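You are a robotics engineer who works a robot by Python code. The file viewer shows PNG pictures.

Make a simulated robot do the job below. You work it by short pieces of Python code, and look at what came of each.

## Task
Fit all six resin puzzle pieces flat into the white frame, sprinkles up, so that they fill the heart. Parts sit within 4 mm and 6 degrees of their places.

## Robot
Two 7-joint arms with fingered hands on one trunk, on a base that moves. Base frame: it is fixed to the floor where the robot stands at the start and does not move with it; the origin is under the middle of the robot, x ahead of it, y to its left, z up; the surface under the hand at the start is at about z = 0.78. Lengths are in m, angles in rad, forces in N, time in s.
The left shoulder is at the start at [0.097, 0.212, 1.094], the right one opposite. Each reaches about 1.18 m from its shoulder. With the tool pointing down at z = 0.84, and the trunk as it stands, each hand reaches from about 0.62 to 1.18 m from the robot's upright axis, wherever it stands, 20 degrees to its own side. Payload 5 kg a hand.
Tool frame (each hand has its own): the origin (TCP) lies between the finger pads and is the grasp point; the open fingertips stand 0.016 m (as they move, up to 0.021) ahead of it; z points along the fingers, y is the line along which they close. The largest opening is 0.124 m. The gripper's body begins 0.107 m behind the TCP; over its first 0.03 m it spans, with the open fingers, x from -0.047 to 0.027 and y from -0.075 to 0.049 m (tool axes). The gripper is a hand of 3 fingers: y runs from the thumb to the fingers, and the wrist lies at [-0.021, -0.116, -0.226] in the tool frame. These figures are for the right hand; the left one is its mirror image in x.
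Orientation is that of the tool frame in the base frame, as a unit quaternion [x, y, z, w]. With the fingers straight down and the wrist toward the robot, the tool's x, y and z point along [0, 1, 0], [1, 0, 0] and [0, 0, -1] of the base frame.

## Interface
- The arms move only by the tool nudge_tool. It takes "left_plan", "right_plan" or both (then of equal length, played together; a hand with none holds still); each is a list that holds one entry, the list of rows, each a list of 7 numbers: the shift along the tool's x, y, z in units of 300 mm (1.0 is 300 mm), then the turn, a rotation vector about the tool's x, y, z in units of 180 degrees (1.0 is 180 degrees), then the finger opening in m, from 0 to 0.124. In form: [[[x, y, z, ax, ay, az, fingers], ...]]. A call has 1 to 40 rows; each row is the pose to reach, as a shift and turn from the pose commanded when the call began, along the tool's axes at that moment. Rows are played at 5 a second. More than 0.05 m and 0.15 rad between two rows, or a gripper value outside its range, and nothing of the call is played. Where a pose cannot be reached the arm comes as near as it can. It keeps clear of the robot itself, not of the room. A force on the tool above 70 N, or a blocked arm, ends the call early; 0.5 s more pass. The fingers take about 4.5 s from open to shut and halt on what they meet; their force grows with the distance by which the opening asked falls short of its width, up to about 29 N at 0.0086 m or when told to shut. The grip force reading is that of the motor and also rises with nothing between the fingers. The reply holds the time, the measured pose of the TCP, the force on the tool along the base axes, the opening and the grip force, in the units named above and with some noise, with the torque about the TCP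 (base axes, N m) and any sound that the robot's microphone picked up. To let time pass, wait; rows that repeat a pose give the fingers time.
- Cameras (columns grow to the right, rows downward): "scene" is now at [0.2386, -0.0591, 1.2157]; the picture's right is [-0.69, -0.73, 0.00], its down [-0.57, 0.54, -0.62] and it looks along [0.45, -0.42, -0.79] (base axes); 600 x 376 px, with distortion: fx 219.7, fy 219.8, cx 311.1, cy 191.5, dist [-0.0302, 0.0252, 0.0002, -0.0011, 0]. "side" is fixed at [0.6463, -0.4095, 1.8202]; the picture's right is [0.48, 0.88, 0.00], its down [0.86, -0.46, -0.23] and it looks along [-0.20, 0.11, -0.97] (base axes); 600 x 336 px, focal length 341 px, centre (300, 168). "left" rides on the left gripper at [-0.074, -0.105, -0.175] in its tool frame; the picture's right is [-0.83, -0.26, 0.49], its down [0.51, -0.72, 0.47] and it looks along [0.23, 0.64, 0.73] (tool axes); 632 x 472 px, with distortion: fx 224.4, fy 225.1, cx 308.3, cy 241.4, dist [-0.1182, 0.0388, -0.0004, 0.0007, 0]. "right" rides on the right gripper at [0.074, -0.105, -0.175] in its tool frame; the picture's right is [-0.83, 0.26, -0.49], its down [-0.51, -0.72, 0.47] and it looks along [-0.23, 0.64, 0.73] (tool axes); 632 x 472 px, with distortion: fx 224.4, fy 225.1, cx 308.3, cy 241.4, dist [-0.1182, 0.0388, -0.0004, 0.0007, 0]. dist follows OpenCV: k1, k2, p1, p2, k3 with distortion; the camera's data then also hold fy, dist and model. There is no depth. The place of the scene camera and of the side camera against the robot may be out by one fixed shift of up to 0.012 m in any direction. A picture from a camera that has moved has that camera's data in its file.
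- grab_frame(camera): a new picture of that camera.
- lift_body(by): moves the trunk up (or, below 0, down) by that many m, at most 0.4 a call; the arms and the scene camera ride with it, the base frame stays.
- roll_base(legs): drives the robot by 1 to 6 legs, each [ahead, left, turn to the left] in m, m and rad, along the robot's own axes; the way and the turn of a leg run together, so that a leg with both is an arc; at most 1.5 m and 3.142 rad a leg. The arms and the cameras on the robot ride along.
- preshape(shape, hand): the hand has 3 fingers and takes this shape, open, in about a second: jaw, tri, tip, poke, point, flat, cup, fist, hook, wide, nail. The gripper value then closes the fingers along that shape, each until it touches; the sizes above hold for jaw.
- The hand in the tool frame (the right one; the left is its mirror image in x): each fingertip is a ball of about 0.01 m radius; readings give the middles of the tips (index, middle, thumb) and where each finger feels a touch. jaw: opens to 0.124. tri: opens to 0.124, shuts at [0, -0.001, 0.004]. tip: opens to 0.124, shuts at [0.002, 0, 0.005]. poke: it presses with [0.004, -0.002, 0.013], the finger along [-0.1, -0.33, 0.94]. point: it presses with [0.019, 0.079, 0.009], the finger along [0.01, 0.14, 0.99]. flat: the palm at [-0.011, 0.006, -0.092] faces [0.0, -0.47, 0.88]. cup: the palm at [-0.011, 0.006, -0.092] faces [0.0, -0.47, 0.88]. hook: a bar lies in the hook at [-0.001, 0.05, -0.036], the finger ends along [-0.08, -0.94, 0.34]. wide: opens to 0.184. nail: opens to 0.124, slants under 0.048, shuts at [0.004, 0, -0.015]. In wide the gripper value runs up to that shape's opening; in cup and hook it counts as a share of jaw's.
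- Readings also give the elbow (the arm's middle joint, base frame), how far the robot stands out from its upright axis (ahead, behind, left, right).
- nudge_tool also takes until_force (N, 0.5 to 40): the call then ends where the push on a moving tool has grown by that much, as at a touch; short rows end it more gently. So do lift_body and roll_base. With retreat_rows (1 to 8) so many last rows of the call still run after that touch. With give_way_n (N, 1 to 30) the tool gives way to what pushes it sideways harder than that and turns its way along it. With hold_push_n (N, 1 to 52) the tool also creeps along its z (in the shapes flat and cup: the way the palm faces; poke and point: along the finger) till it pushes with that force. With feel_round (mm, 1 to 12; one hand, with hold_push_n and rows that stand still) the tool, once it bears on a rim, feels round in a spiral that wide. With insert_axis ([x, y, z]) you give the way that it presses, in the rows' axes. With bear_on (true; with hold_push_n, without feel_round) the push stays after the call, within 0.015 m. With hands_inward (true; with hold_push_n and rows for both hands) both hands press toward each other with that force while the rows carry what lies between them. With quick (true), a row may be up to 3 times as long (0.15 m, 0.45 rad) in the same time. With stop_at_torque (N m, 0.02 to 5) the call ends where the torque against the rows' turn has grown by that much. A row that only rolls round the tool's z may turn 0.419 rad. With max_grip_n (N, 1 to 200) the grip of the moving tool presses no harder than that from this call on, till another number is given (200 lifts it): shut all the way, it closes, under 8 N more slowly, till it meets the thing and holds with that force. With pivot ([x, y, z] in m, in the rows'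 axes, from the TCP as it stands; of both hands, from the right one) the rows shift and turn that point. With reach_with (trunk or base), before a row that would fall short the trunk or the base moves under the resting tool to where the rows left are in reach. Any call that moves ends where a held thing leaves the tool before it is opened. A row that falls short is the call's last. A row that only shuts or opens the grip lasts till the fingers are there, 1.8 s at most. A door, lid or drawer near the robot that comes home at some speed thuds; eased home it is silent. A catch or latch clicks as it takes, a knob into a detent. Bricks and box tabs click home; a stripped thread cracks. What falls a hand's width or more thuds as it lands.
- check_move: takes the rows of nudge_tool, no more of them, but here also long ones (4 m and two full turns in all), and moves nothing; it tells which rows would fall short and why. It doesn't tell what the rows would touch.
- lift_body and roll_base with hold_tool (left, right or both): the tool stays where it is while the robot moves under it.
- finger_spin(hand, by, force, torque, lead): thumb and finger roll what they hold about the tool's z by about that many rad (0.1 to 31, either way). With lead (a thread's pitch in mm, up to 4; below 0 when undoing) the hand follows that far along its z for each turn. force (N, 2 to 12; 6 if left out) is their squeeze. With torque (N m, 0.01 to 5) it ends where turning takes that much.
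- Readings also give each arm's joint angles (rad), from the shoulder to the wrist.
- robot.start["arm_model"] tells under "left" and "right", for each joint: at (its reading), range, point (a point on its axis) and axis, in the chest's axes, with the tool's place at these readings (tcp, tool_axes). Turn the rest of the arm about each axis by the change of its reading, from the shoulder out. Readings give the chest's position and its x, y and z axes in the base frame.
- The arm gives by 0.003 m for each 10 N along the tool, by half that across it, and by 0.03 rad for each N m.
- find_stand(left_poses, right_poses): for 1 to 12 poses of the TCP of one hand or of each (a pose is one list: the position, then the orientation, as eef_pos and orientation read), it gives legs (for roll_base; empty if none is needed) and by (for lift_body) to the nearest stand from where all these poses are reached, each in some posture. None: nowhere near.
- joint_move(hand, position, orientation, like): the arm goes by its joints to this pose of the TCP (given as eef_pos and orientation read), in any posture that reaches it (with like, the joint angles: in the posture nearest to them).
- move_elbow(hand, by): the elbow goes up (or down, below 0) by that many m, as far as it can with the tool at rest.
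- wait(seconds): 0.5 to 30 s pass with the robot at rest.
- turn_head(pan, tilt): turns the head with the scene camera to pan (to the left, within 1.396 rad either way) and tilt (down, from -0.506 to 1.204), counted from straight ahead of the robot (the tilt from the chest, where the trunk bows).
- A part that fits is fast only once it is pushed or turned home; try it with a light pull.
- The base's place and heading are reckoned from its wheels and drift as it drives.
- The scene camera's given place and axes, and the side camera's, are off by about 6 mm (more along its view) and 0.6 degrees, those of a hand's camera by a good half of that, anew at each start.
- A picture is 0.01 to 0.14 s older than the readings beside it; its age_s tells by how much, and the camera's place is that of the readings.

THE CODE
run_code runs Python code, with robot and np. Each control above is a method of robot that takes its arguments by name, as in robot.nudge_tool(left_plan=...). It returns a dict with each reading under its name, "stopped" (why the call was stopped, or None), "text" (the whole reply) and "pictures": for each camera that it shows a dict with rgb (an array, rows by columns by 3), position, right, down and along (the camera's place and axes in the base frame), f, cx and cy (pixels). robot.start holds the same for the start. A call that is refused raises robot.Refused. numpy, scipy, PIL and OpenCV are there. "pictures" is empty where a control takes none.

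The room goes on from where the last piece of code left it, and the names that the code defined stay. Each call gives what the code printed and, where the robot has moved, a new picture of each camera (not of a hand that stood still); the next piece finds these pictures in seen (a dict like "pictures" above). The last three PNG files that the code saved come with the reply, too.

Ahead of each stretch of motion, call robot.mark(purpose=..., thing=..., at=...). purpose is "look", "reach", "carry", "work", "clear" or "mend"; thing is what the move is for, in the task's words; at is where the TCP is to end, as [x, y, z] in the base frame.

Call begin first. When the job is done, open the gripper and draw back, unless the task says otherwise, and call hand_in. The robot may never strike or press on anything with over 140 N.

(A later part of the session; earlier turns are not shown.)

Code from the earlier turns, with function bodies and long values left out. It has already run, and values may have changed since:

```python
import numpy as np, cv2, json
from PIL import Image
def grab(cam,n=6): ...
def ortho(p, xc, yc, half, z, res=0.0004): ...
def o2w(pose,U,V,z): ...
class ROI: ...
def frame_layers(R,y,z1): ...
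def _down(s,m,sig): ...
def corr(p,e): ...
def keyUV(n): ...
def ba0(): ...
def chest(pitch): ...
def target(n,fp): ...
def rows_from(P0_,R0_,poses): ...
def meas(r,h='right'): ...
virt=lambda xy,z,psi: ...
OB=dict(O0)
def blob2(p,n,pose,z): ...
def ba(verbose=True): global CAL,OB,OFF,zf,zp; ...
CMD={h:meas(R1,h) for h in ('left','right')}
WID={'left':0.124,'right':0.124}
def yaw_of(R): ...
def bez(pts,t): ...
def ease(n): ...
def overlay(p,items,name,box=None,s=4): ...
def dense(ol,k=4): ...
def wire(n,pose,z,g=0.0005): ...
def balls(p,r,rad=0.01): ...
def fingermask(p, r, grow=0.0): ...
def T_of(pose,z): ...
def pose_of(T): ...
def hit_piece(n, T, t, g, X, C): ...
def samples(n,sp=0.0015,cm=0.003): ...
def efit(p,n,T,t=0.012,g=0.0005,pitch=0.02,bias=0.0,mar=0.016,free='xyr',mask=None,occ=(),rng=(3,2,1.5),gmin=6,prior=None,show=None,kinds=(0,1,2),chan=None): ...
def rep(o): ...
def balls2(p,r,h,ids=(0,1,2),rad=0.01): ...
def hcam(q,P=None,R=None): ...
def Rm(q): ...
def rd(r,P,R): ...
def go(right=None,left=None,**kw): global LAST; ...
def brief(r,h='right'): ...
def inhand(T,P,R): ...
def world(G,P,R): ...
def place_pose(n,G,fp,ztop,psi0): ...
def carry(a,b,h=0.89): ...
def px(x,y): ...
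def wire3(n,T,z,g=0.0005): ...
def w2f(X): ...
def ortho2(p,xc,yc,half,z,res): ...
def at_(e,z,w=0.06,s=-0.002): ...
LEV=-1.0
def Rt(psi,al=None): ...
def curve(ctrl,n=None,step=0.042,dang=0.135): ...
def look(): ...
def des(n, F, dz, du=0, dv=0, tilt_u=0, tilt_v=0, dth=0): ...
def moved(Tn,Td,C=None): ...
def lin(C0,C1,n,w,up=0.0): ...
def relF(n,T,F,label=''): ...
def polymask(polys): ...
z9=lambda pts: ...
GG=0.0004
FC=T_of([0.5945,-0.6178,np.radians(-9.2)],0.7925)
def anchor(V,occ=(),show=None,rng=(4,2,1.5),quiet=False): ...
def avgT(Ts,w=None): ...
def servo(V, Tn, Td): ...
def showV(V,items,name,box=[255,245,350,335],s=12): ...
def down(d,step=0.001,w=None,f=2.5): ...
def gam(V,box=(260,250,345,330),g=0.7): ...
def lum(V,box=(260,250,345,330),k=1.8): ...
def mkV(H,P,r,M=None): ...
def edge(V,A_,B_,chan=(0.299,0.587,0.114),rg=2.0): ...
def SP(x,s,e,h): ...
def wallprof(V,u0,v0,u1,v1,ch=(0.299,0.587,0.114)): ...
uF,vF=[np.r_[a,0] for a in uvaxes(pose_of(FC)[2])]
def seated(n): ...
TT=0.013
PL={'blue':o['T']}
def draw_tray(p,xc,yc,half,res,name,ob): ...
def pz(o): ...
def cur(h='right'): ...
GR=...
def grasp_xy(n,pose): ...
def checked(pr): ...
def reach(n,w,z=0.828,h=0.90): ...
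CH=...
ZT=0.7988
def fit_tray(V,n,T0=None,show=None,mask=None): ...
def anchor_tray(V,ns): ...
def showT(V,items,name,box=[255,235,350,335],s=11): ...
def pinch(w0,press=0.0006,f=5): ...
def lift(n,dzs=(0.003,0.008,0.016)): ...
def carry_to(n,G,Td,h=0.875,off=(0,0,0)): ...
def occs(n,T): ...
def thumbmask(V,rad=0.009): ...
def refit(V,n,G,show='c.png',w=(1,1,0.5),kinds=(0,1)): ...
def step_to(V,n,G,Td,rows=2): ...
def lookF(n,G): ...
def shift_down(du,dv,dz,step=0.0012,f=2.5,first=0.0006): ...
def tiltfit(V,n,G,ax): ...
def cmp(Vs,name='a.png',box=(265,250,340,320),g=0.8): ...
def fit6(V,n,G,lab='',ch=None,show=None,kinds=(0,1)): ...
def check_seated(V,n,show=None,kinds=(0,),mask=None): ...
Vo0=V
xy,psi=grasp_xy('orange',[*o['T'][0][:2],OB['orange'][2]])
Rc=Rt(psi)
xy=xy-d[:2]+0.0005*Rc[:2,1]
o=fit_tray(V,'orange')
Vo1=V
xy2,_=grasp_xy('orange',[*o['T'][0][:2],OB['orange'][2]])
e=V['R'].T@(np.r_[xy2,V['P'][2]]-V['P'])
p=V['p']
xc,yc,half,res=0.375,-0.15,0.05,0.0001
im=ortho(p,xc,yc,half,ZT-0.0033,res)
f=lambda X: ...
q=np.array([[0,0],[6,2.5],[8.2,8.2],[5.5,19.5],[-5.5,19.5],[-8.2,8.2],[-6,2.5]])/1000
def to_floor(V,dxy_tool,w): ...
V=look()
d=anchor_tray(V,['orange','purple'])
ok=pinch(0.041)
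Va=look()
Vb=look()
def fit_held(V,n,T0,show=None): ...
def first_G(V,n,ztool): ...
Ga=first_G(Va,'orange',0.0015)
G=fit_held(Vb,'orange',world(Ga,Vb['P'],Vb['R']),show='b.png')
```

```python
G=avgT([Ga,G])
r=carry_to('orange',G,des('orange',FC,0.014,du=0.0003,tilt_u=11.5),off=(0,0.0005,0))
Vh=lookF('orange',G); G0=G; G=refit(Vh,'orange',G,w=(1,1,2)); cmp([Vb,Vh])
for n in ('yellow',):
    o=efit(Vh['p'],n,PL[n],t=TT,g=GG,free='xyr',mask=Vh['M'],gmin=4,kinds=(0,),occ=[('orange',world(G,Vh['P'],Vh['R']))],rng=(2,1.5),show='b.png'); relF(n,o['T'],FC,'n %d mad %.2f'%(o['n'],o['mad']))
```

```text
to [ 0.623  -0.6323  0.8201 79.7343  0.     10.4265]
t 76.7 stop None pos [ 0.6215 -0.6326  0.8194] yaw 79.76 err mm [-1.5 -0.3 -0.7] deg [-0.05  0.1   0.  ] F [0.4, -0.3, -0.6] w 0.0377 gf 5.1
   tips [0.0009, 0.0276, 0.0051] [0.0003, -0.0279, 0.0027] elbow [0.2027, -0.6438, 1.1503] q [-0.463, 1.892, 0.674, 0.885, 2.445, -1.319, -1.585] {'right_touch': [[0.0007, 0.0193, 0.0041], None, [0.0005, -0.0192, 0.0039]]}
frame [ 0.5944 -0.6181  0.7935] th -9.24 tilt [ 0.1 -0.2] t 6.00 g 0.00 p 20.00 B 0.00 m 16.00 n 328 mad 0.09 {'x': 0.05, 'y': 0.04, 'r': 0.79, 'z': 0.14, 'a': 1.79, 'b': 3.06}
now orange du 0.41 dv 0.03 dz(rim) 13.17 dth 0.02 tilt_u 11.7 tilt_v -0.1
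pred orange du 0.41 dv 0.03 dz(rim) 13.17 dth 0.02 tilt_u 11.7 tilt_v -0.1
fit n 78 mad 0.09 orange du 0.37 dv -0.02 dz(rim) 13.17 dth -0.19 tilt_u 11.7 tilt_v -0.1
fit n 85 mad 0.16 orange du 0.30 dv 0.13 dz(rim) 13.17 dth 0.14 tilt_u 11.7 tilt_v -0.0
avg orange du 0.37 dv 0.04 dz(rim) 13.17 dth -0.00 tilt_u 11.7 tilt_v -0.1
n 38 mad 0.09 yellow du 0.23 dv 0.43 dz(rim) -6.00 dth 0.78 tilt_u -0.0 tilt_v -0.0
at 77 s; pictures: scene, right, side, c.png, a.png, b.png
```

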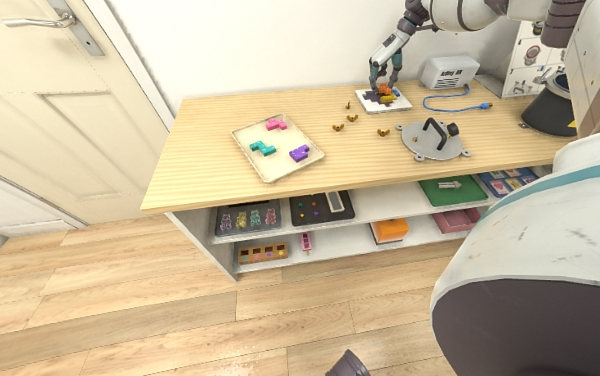

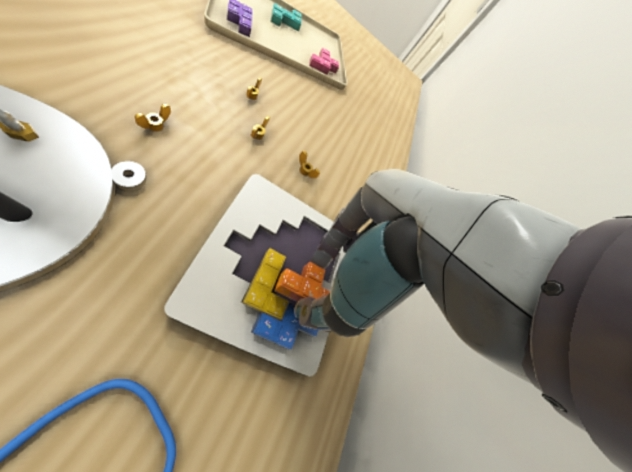

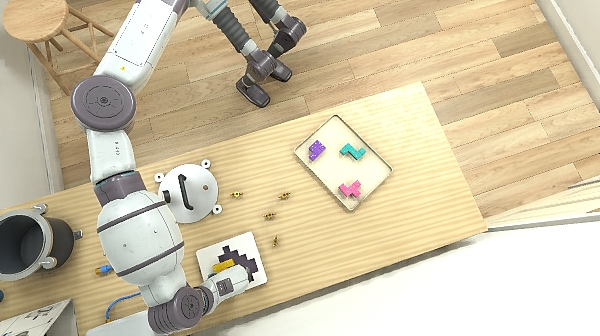

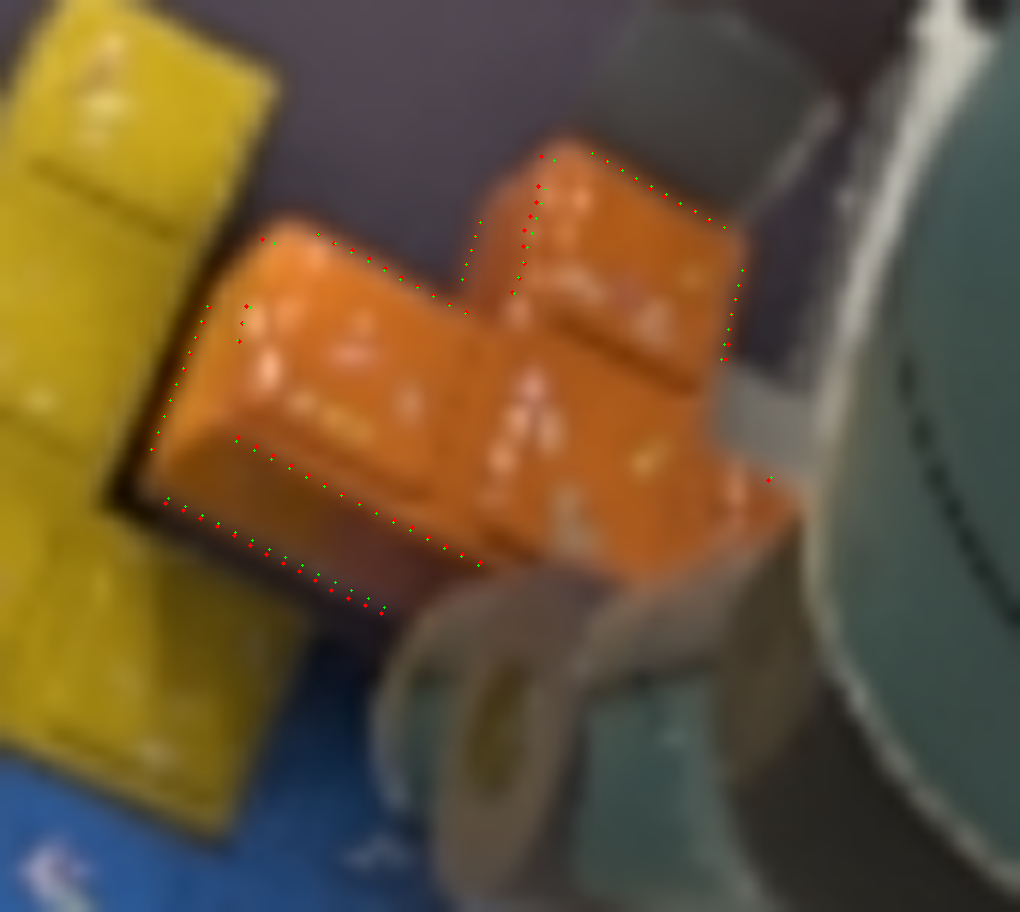

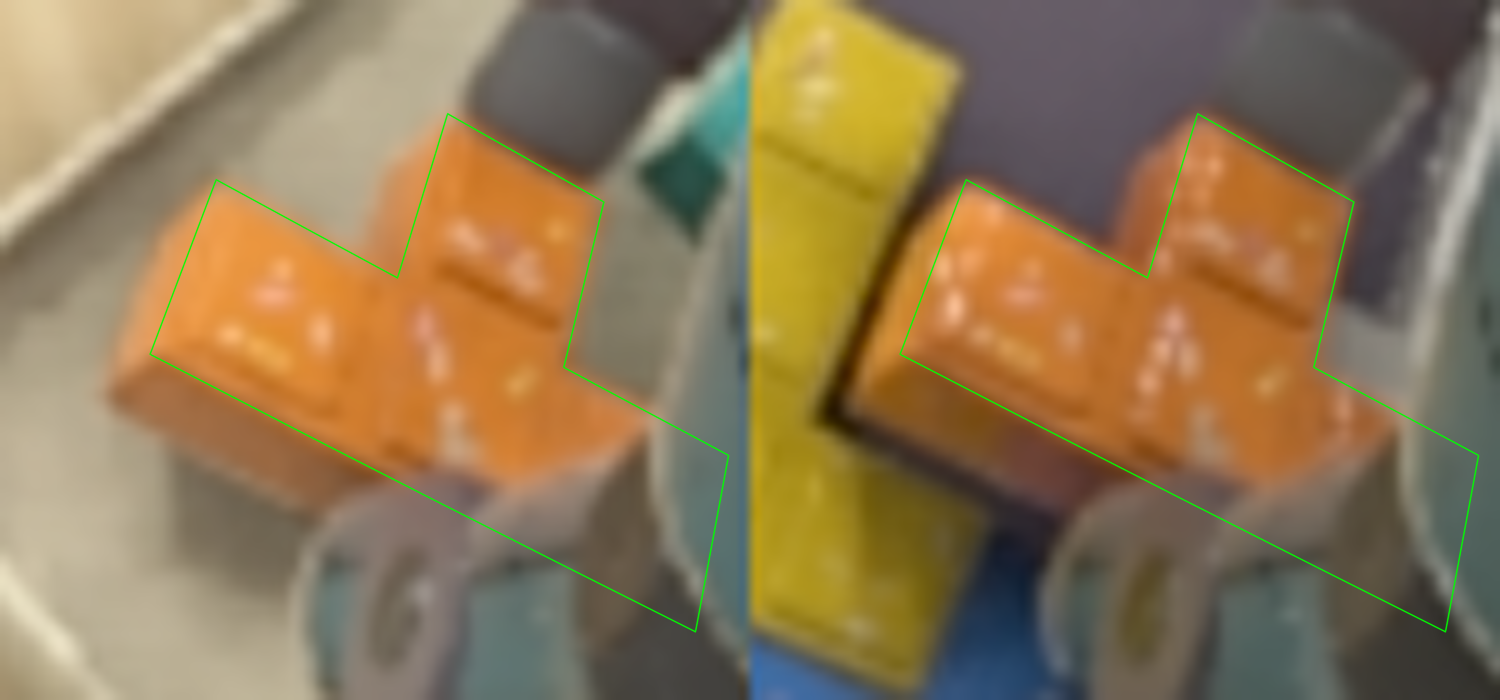

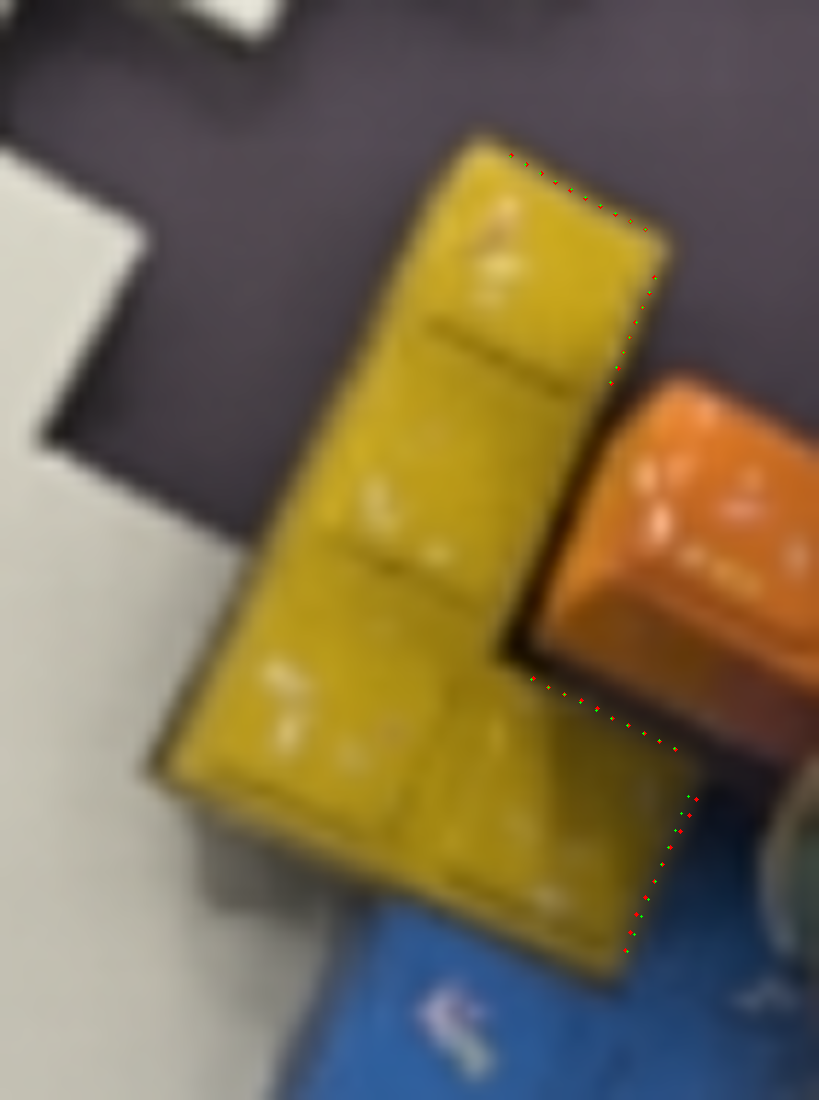

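```python
r=shift_down(0,0,0.0115,step=0.0011,first=0.002)
Vj=lookF('orange',G); refit(Vj,'orange',G,show=None,kinds=(0,)); cmp([Vh,Vj])
```

```text
t 79.2 stop stopped in row 10 (right hand): the force on the tool changed by as much as was asked; the commanded pose now lies on the row's line, as far along as the tool got pos [ 0.6214 -0.6326  0.811 ] yaw 79.74 err mm [-1.6 -0.3  0. ] deg [-0.28  0.01  0.02] F [0.1, -0.5, 0.3] w 0.0376 gf 5.0
   tips [0.0009, 0.0276, 0.0051] [0.0003, -0.0279, 0.0027] elbow [0.2022, -0.64, 1.1463] q [-0.476, 1.89, 0.674, 0.888, 2.449, -1.307, -1.59] {'right_touch': [[0.0016, 0.0196, 0.0044], None, [0.0013, -0.0211, 0.0054]]}
frame [ 0.595  -0.6184  0.7927] th -9.13 tilt [ 0.1 -0.3] t 6.00 g 0.00 p 20.00 B 0.00 m 16.00 n 327 mad 0.10 {'x': 0.04, 'y': 0.04, 'r': 0.75, 'z': 0.12, 'a': 1.65, 'b': 2.94}
now orange du 0.33 dv -0.51 dz(rim) 4.92 dth -0.04 tilt_u 11.9 tilt_v 0.0
pred orange du 0.33 dv -0.51 dz(rim) 4.92 dth -0.04 tilt_u 11.9 tilt_v 0.0
fit n 50 mad 0.10 orange du 0.37 dv -0.52 dz(rim) 4.92 dth 0.35 tilt_u 11.9 tilt_v 0.1
fit n 62 mad 0.10 orange du 0.31 dv -0.57 dz(rim) 4.92 dth 0.02 tilt_u 11.9 tilt_v 0.0
avg orange du 0.34 dv -0.54 dz(rim) 4.92 dth 0.14 tilt_u 11.9 tilt_v 0.0
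at 79 s; pictures: scene, right, side, a.png
```

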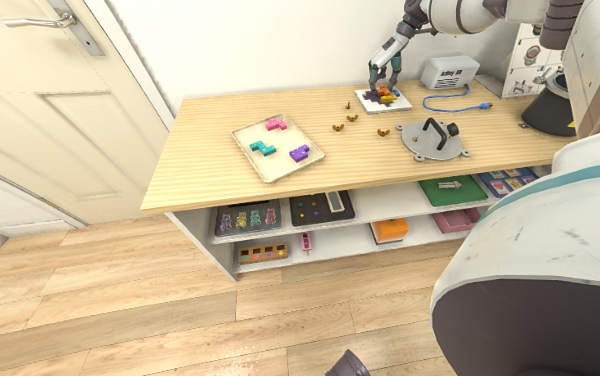

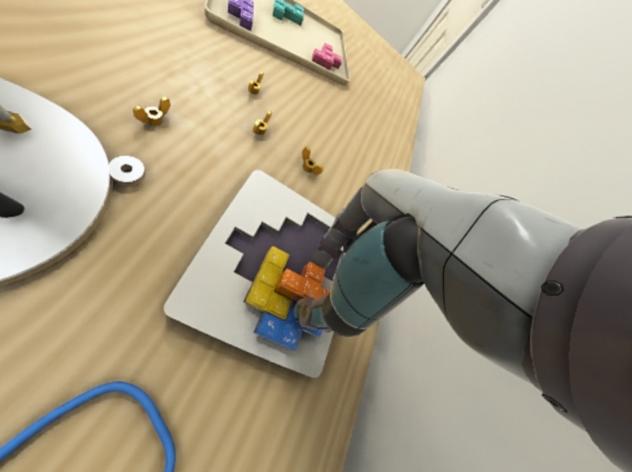

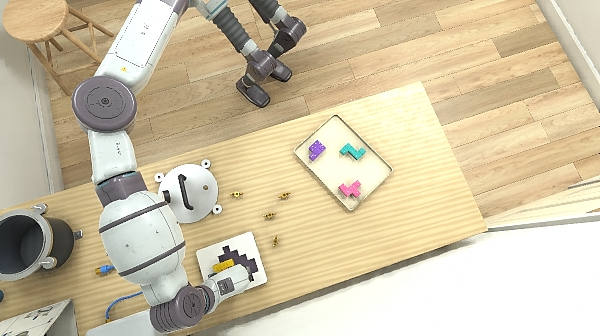

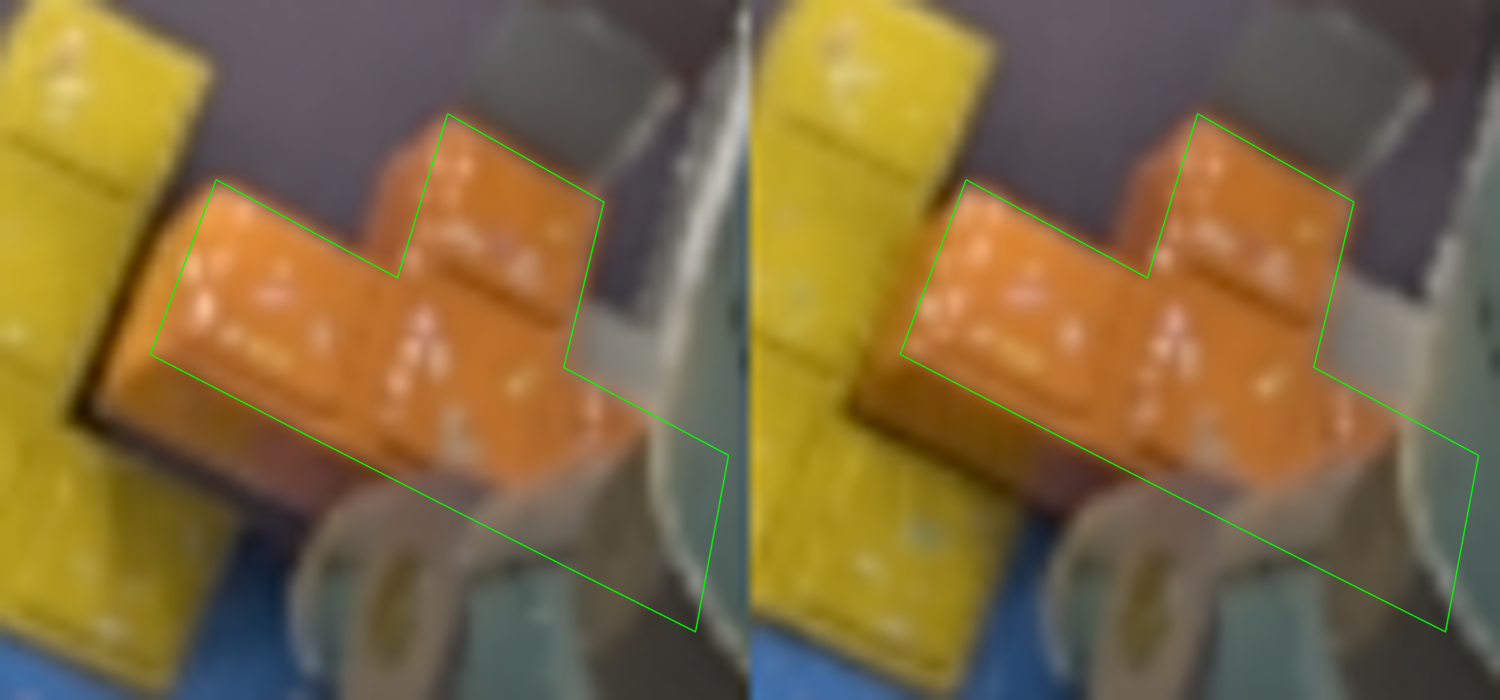

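```python
P,Rc=CMD['right']; P1=P+0.0005*vF+[0,0,0.0003]
r=go(right=[(P1,Rc,0.0)])
Vk=lookF('orange',G)
def rel_vals(n,T):
    fp=pose_of(FC); tg=target(n,fp); b=T[0]-T[1][:,2]*TT; d=np.r_[b[:2]-tg[:2],0]; return d@uF,d@vF,b[2]-FC[0][2]
du,dv,dz=rel_vals('orange',world(G,Vk['P'],Vk['R']))
if -0.0004<dv<0.0003 and 0<du<0.0008:
    robot.mark(purpose="clear",thing="orange puzzle piece",at=(P1+[0,0,0.02]).tolist())
    r=go(right=[(P1,Rc,0.046),(P1,Rc,0.046)])
    V=look(); anchor(V,occs('orange',seated('orange')),rng=(6,4,2)); T=check_seated(V,'orange',mask=thumbmask(V)); showV(V,[(n,seated(n)) for n in list(PL)+['orange']],'a.png',box=[240,240,350,355],s=10)
```

```text
t 79.5 stop None pos [ 0.6214 -0.6326  0.811 ] yaw 79.74 err mm [-2.  -0.2 -0.3] deg [-0.28  0.01  0.02] F [-1.2, 0.5, 0.9] w 0.0376 gf 5.0
   tips [0.0009, 0.0276, 0.0051] [0.0003, -0.0279, 0.0027] elbow [0.2022, -0.64, 1.1463] q [-0.476, 1.89, 0.674, 0.888, 2.449, -1.307, -1.59] {'right_touch': [[0.001, 0.0205, 0.0046], None, [0.0008, -0.0209, 0.0067]]}
frame [ 0.5954 -0.6184  0.793 ] th -9.13 tilt [ 0.1 -0.2] t 6.00 g 0.00 p 20.00 B 0.00 m 16.00 n 327 mad 0.10 {'x': 0.04, 'y': 0.04, 'r': 0.74, 'z': 0.12, 'a': 1.59, 'b': 2.92}
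now orange du 0.36 dv -0.46 dz(rim) 4.88 dth -0.05 tilt_u 11.9 tilt_v 0.0
at 80 s; pictures: scene, side
```

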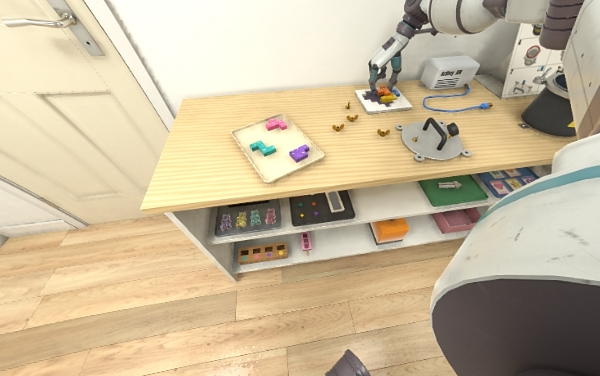

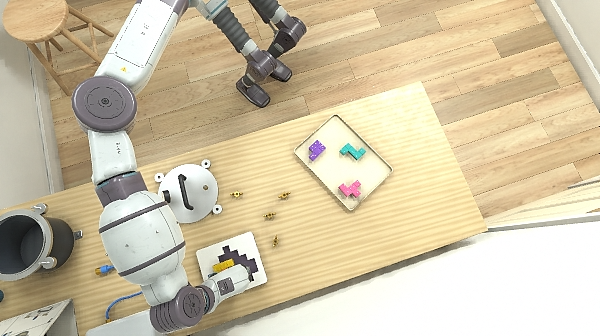

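```python
P,Rc=CMD['right']; P1=P+[0,0,0.0009]
r=go(right=[(P1,Rc,0.0)])
Vk=lookF('orange',G)
du,dv,dz=rel_vals('orange',world(G,Vk['P'],Vk['R']))
def release(n,w):
    P1,Rc=CMD['right']
    robot.mark(purpose="clear",thing=n+" puzzle piece",at=(P1+[0,0,0.025]).tolist())
    r=go(right=[(P1,Rc,w),(P1,Rc,w)])
    V=look(); anchor(V,occs(n,seated(n)),rng=(6,4,2)); V['T']=check_seated(V,n,mask=thumbmask(V)); showV(V,[(k,seated(k)) for k in list(PL)+[n]],'a.png',box=[240,235,350,350],s=10); return V
if -0.0005<dv<0.0003 and 0<du<0.0008: Vr=release('orange',0.046)
```

```text
t 80.0 stop None pos [ 0.6226 -0.6335  0.8106] yaw 79.63 err mm [-0.8 -1.1 -1.6] deg [-0.17 -0.01 -0.1 ] F [0.5, 0.2, -1.0] w 0.0376 gf 4.8
   tips [0.0009, 0.0276, 0.0051] [0.0003, -0.0279, 0.0027] elbow [0.203, -0.6445, 1.15] q [-0.48, 1.894, 0.675, 0.881, 2.452, -1.309, -1.592] {'right_touch': [[0.001, 0.0199, 0.0034], None, [-0.0002, -0.0186, 0.0041]]}
frame [ 0.5946 -0.6178  0.7931] th -9.26 tilt [ 0.2 -0.2] t 6.00 g 0.00 p 20.00 B 0.00 m 16.00 n 327 mad 0.09 {'x': 0.04, 'y': 0.04, 'r': 0.77, 'z': 0.13, 'a': 1.67, 'b': 2.94}
now orange du 0.76 dv 0.45 dz(rim) 5.71 dth -0.08 tilt_u 11.8 tilt_v 0.0
at 80 s; pictures: scene, side
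```

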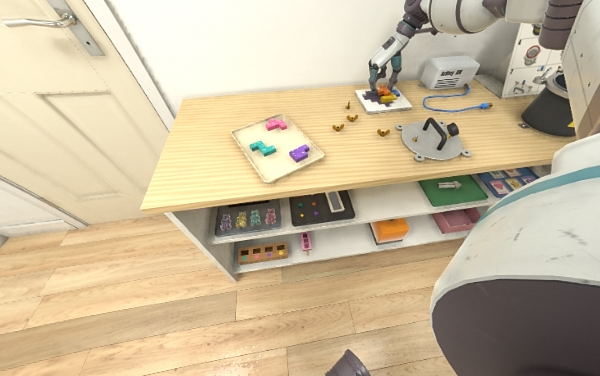

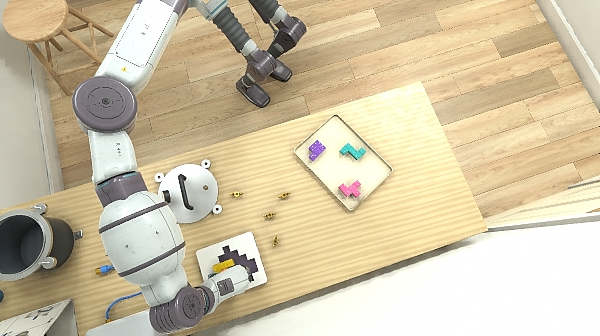

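```python
P,Rc=CMD['right']; P1=P-0.0006*vF-0.0003*uF-[0,0,0.0003]
r=go(right=[(P1,Rc,0.0)])
Vk=lookF('orange',G)
du,dv,dz=rel_vals('orange',world(G,Vk['P'],Vk['R']))
if -0.0005<dv<0.00025 and 0<du<0.0008: Vr=release('orange',0.046)
```

```text
t 80.4 stop None pos [ 0.6211 -0.6327  0.8112] yaw 79.74 err mm [-1.8 -0.7 -0.7] deg [-0.17  0.    0.01] F [-0.5, 0.4, -0.7] w 0.0376 gf 5.3
   tips [0.0009, 0.0276, 0.0051] [0.0003, -0.0279, 0.0027] elbow [0.201, -0.6409, 1.148] q [-0.475, 1.89, 0.674, 0.888, 2.449, -1.307, -1.59] {'right_touch': [[0.0011, 0.0203, 0.0041], None, [-0.0005, -0.0189, 0.0034]]}
frame [ 0.5948 -0.6179  0.7929] th -9.18 tilt [ 0.1 -0.4] t 6.00 g 0.00 p 20.00 B 0.00 m 16.00 n 327 mad 0.09 {'x': 0.04, 'y': 0.04, 'r': 0.77, 'z': 0.12, 'a': 1.62, 'b': 2.94}
now orange du 0.42 dv -0.40 dz(rim) 5.57 dth -0.03 tilt_u 11.9 tilt_v -0.0
t 82.1 stop None pos [ 0.6211 -0.6327  0.8112] yaw 79.74 err mm [-1.8 -0.7 -0.7] deg [-0.17  0.    0.01] F [-0.2, 0.4, 0.3] w 0.0467 gf 0.0
   tips [0.001, 0.0322, 0.0049] [-0.0004, -0.0342, 0.0045] elbow [0.201, -0.6409, 1.148] q [-0.476, 1.89, 0.674, 0.888, 2.449, -1.307, -1.59] {'left_mean force': [0.07, -0.13, -0.05], 'right_mean force': [-0.02, -0.02, -0.2]}
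frame [ 0.5948 -0.6178  0.7928] th -9.17 tilt [ 0.1 -0.4] t 6.00 g 0.00 p 20.00 B 0.00 m 16.00 n 328 mad 0.09 {'x': 0.04, 'y': 0.04, 'r': 0.75, 'z': 0.13, 'a': 1.67, 'b': 2.9}
seated? n 69 mad 0.16 orange du -0.34 dv 0.54 dz(rim) -6.00 dth -0.24 tilt_u -0.0 tilt_v -0.0
at 82 s; pictures: scene, right, side, a.png
```

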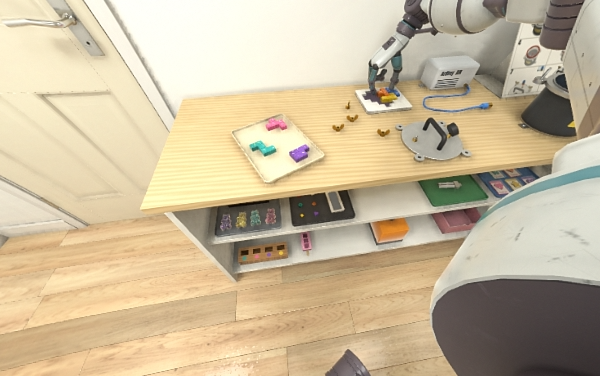

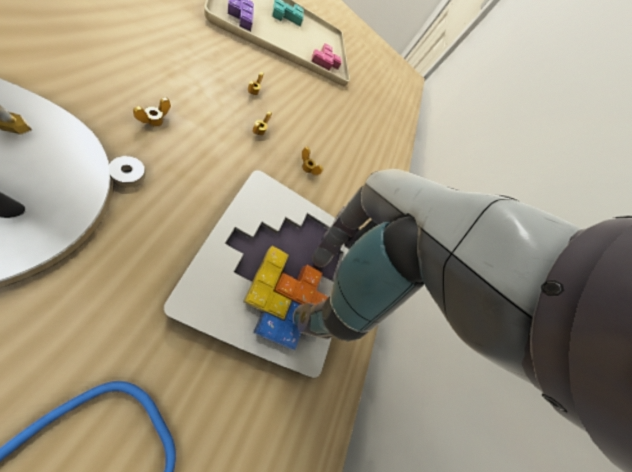

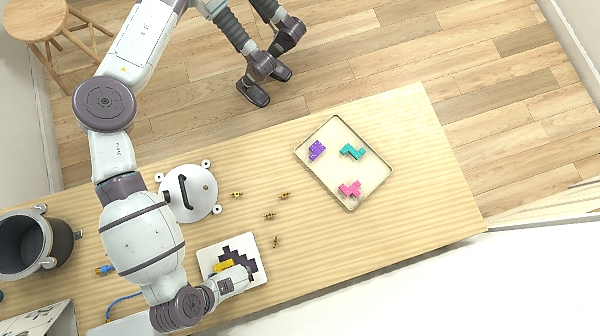

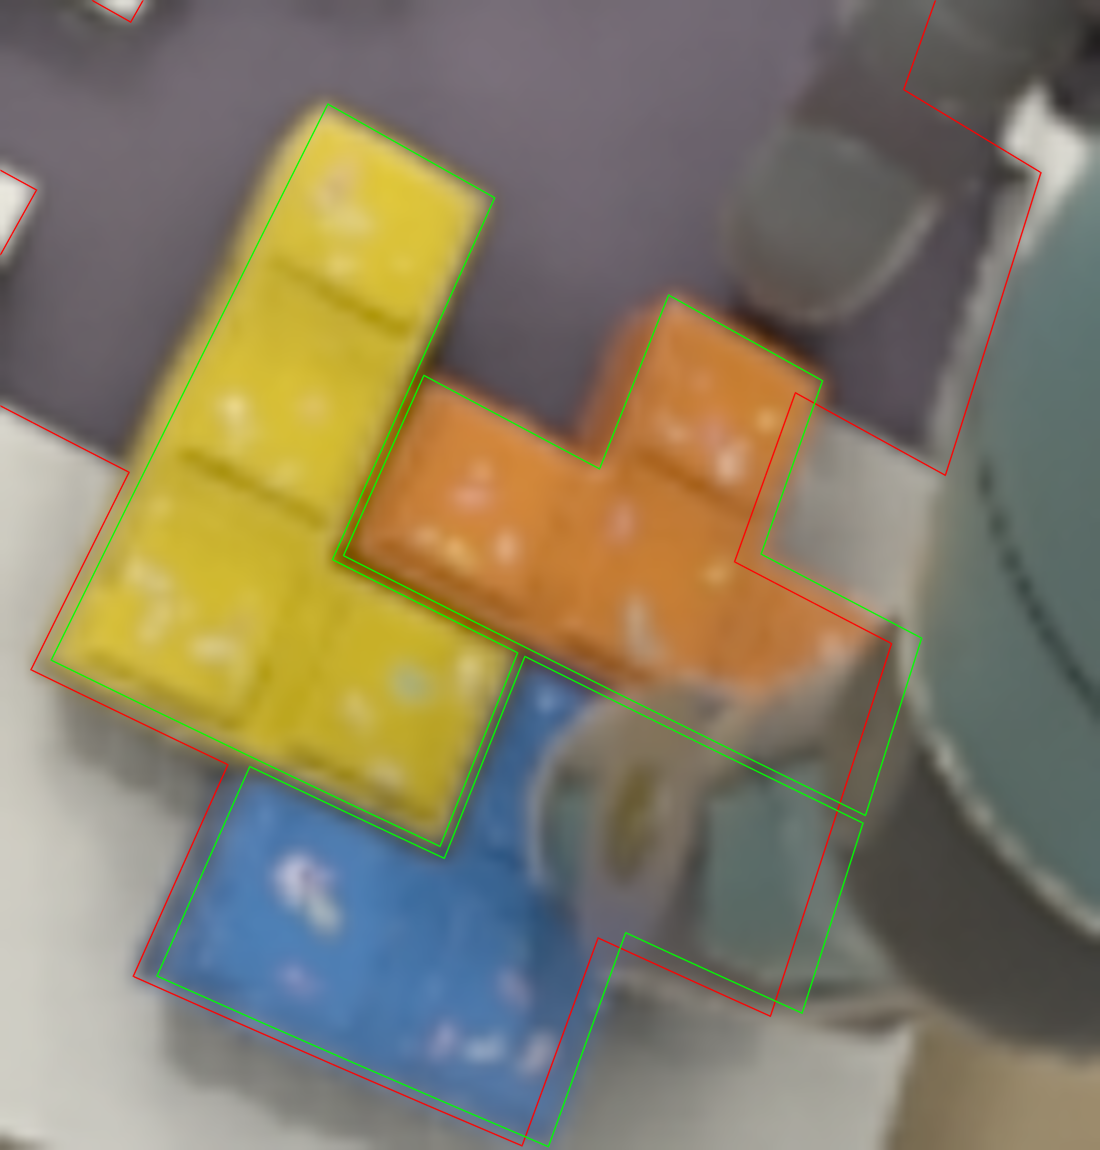

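```python
PL['orange']=Vr['T']
def clear_up(dzs=(0.006,0.018)):
    P,Rc=CMD['right']; return [(P+[0,0,d],Rc,WID['right']) for d in dzs]
def reach(n,w,z=0.828,h=0.89,pre=()):
    xy,psi=grasp_xy(n,OB[n]); a=cur(); pre=list(pre)
    if pre: a[:3]=pre[-1][0]
    a1=a.copy(); a1[2]=h; b=np.r_[xy,z,psi,w,LEV]; b1=b.copy(); b1[2]=h
    pr=checked(pre+curve([a,a1,b1,b]))
    robot.mark(purpose="reach",thing=n+" puzzle piece",at=[*xy.tolist(),0.801]); return go(right=pr)
CURN='purple'
r=reach('purple',0.047,pre=clear_up())
V=look(); o=fit_tray(V,'purple',show='a.png'); Vp0=V
D_=grab('side',8); C_=grab('scene',8)
Image.fromarray(np.hstack([cv2.resize(C_['rgb'][70:125,355:415],None,fx=12,fy=12,interpolation=cv2.INTER_CUBIC),cv2.resize(D_['rgb'][242:297,203:263],None,fx=12,fy=12,interpolation=cv2.INTER_CUBIC)])).save('b.png')
```

```text
t 85.8 stop None pos [ 0.409  -0.233   0.8266] yaw 16.51 err mm [-2.1  0.4 -1.4] deg [ 0.08  0.11 -0.18] F [-0.7, 0.4, 0.8] w 0.0465 gf 0.1
   tips [0.0009, 0.0329, 0.0047] [-0.0004, -0.0342, 0.0045] elbow [0.1407, -0.6899, 1.1444] q [-0.187, 1.735, 0.63, 2.334, 0.894, -1.051, 1.223] {}
purple [ 0.4124 -0.2302  0.7988] th 16.69 tilt [0. 0.] t 13.00 g 0.40 p 20.00 B 0.00 m 16.00 n 91 mad 0.10 {'x': 0.08, 'y': 0.12, 'r': 4.62}
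purple [ 0.4018 -0.1945  0.7988] th 16.14 tilt [0. 0.] t 13.00 g 0.40 p 20.00 B 0.00 m 16.00 n 25 mad 0.08 {'x': 0.68, 'y': 0.31, 'r': 25.42}
at 86 s; pictures: scene, right, side, a.png, b.png
```

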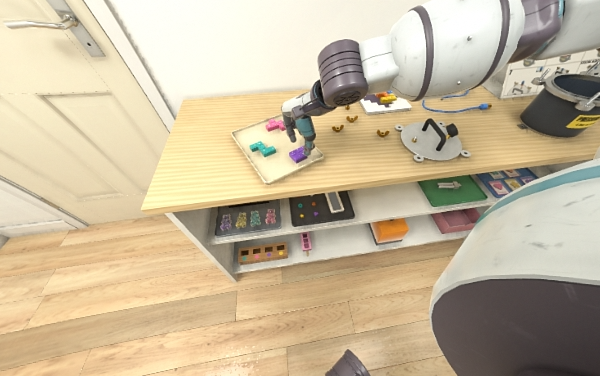

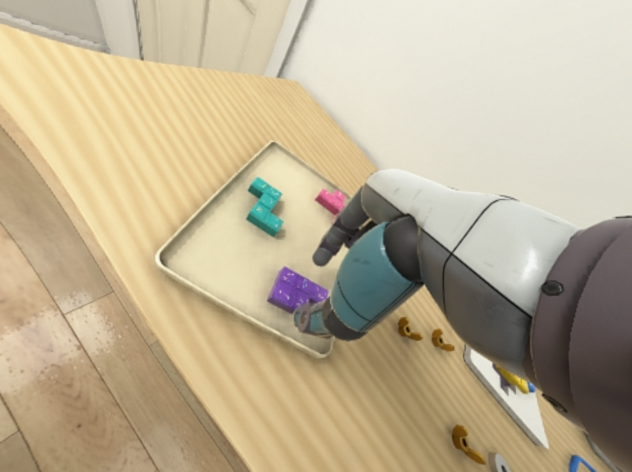

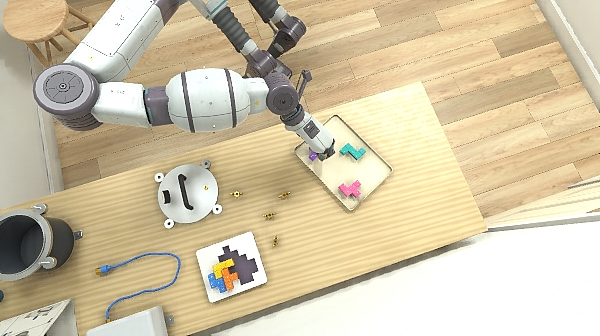

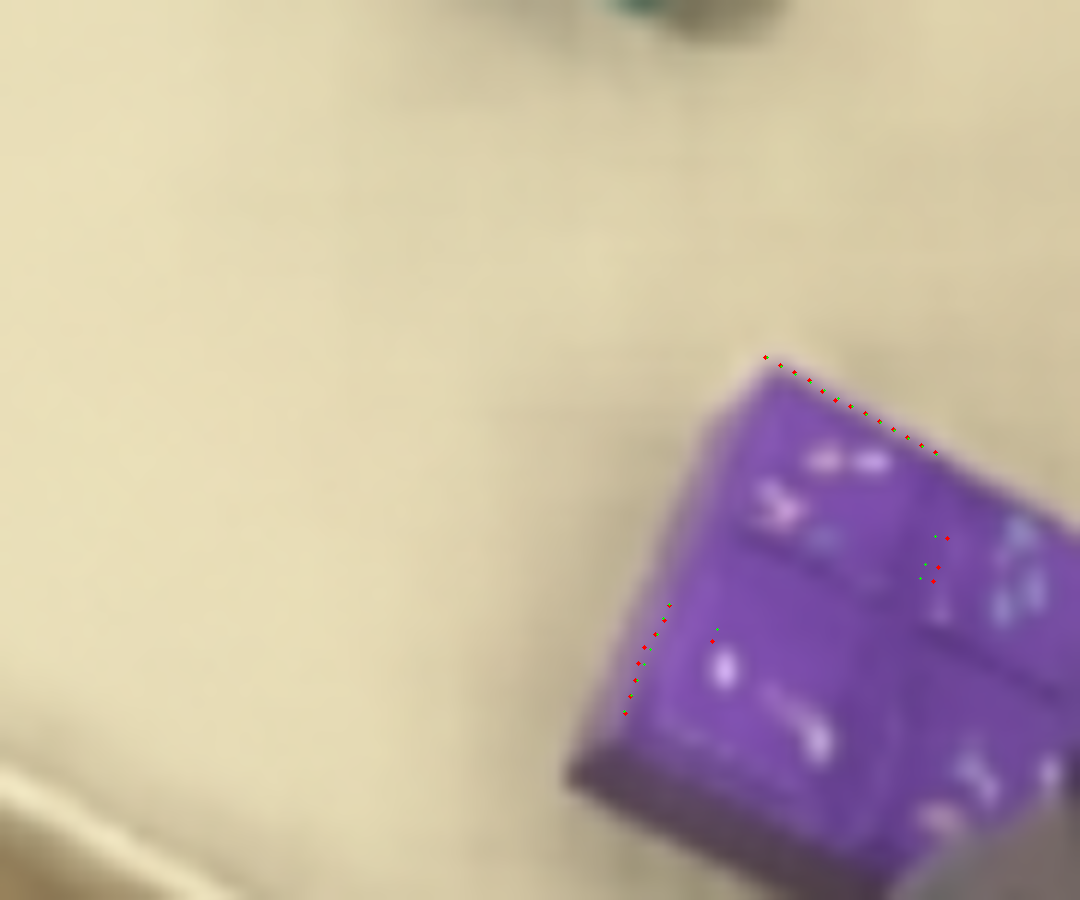

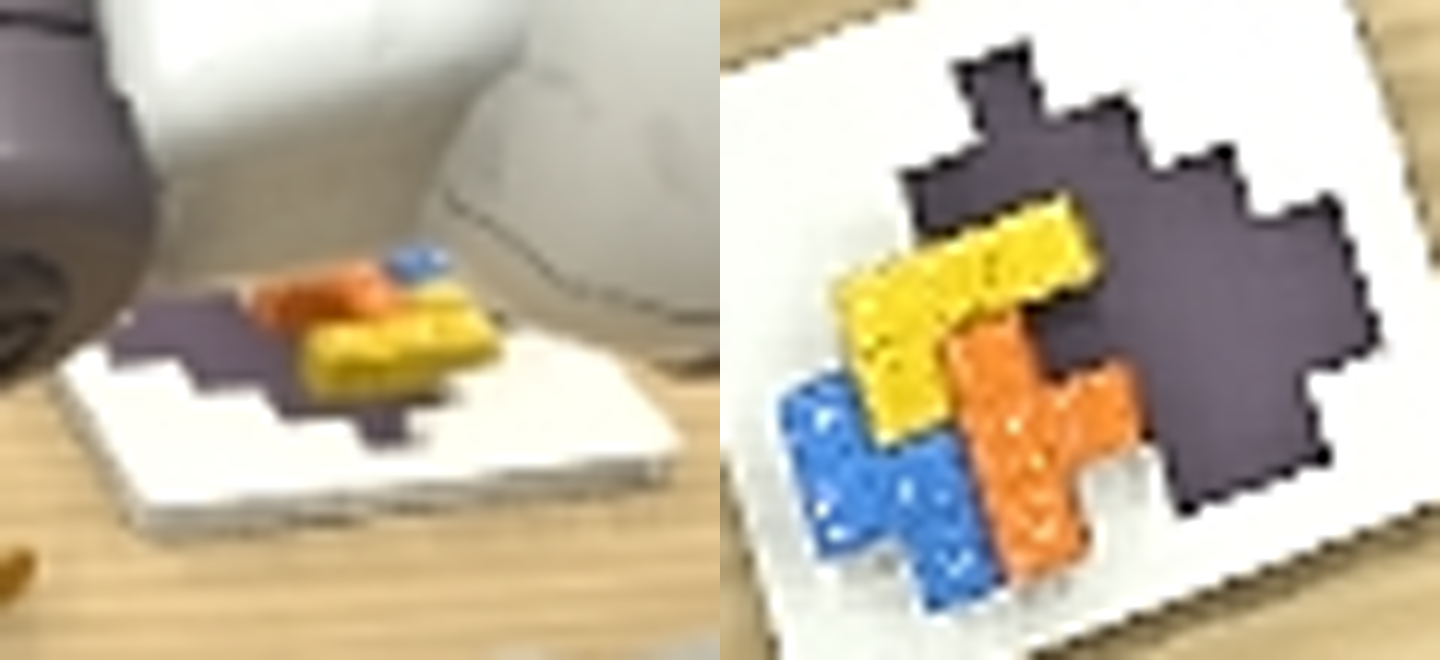

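```python
if '_efit' not in globals(): _efit=efit
def efit(p,n,T,**kw):
    if n!='frame':
        pr={'x':0.002,'y':0.002,'r':0.06}; pr.update(kw.get('prior') or {}); kw['prior']=pr
    return _efit(p,n,T,**kw)
d=anchor_tray(Vp0,['purple','teal']); o=fit_tray(Vp0,'purple')
xy,psi=grasp_xy('purple',OB['purple']); Rc=Rt(psi); xy=xy-d[:2]
r=go(right=[(np.r_[xy,z-d[2]],Rc,0.047) for z in (0.820,0.809,0.8035)])
r=down(0.007,step=0.0008)
V=look(); anchor_tray(V,['purple','teal']); print(V['P']); Vp1=V
showT(V,[('purple',T_of(OB['purple'],ZT))],'a.png')
```

```text
purple [ 0.5 -1.2] th 16.7 n 91 mad 0.10
teal [ 1.7 -2.7] th 13.6 n 142 mad 0.19
hand offset [-1.4  2.   0.3] readings [-1.4 -0.3 -0.9]
purple [ 0.4112 -0.2283  0.7988] th 16.75 tilt [0. 0.] t 13.00 g 0.40 p 20.00 B 0.00 m 16.00 n 91 mad 0.09 {'x': 0.08, 'y': 0.13, 'r': 4.62}
purple [ 0.4112 -0.2283  0.7988] th 16.82 tilt [0. 0.] t 13.00 g 0.40 p 20.00 B 0.00 m 16.00 n 68 mad 0.08 {'x': 1.16, 'y': 3.83, 'r': 4.93}
t 86.6 stop None pos [ 0.4095 -0.2366  0.8024] yaw 16.58 err mm [-3.  -1.3 -0.8] deg [ 0.06  0.27 -0.11] F [-0.4, 0.0, -0.3] w 0.0465 gf 0.0
   tips [0.0009, 0.0329, 0.0047] [-0.0004, -0.0342, 0.0045] elbow [0.1457, -0.6873, 1.1415] q [-0.225, 1.744, 0.604, 2.32, 0.836, -1.011, 1.258] {}
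t 88.4 stop stopped in row 6 (right hand): the force on the tool changed by as much as was asked; the commanded pose now lies on the row's line, as far along as the tool got pos [ 0.4101 -0.2356  0.7998] yaw 16.58 err mm [-2.4 -0.3  0. ] deg [ 0.08  0.11 -0.11] F [0.4, 0.2, -0.1] w 0.0475 gf 0.0
   tips [0.0009, 0.0329, 0.0047] [-0.0003, -0.0341, 0.003] elbow [0.1472, -0.6889, 1.1445] q [-0.229, 1.745, 0.602, 2.318, 0.831, -1.007, 1.262] {'right_touch': [None, None, [0.0047, -0.0385, 0.0159]]}
purple [-1. -3.] th 16.8 n 75 mad 0.12
teal [-0.5 -3.4] th 13.2 n 141 mad 0.15
hand offset [0.6 3.2 0.1] readings [-0.6 -0.3  0.5]
[ 0.41306561 -0.23213663  0.79994971]
at 88 s; pictures: scene, right, side, a.png
```

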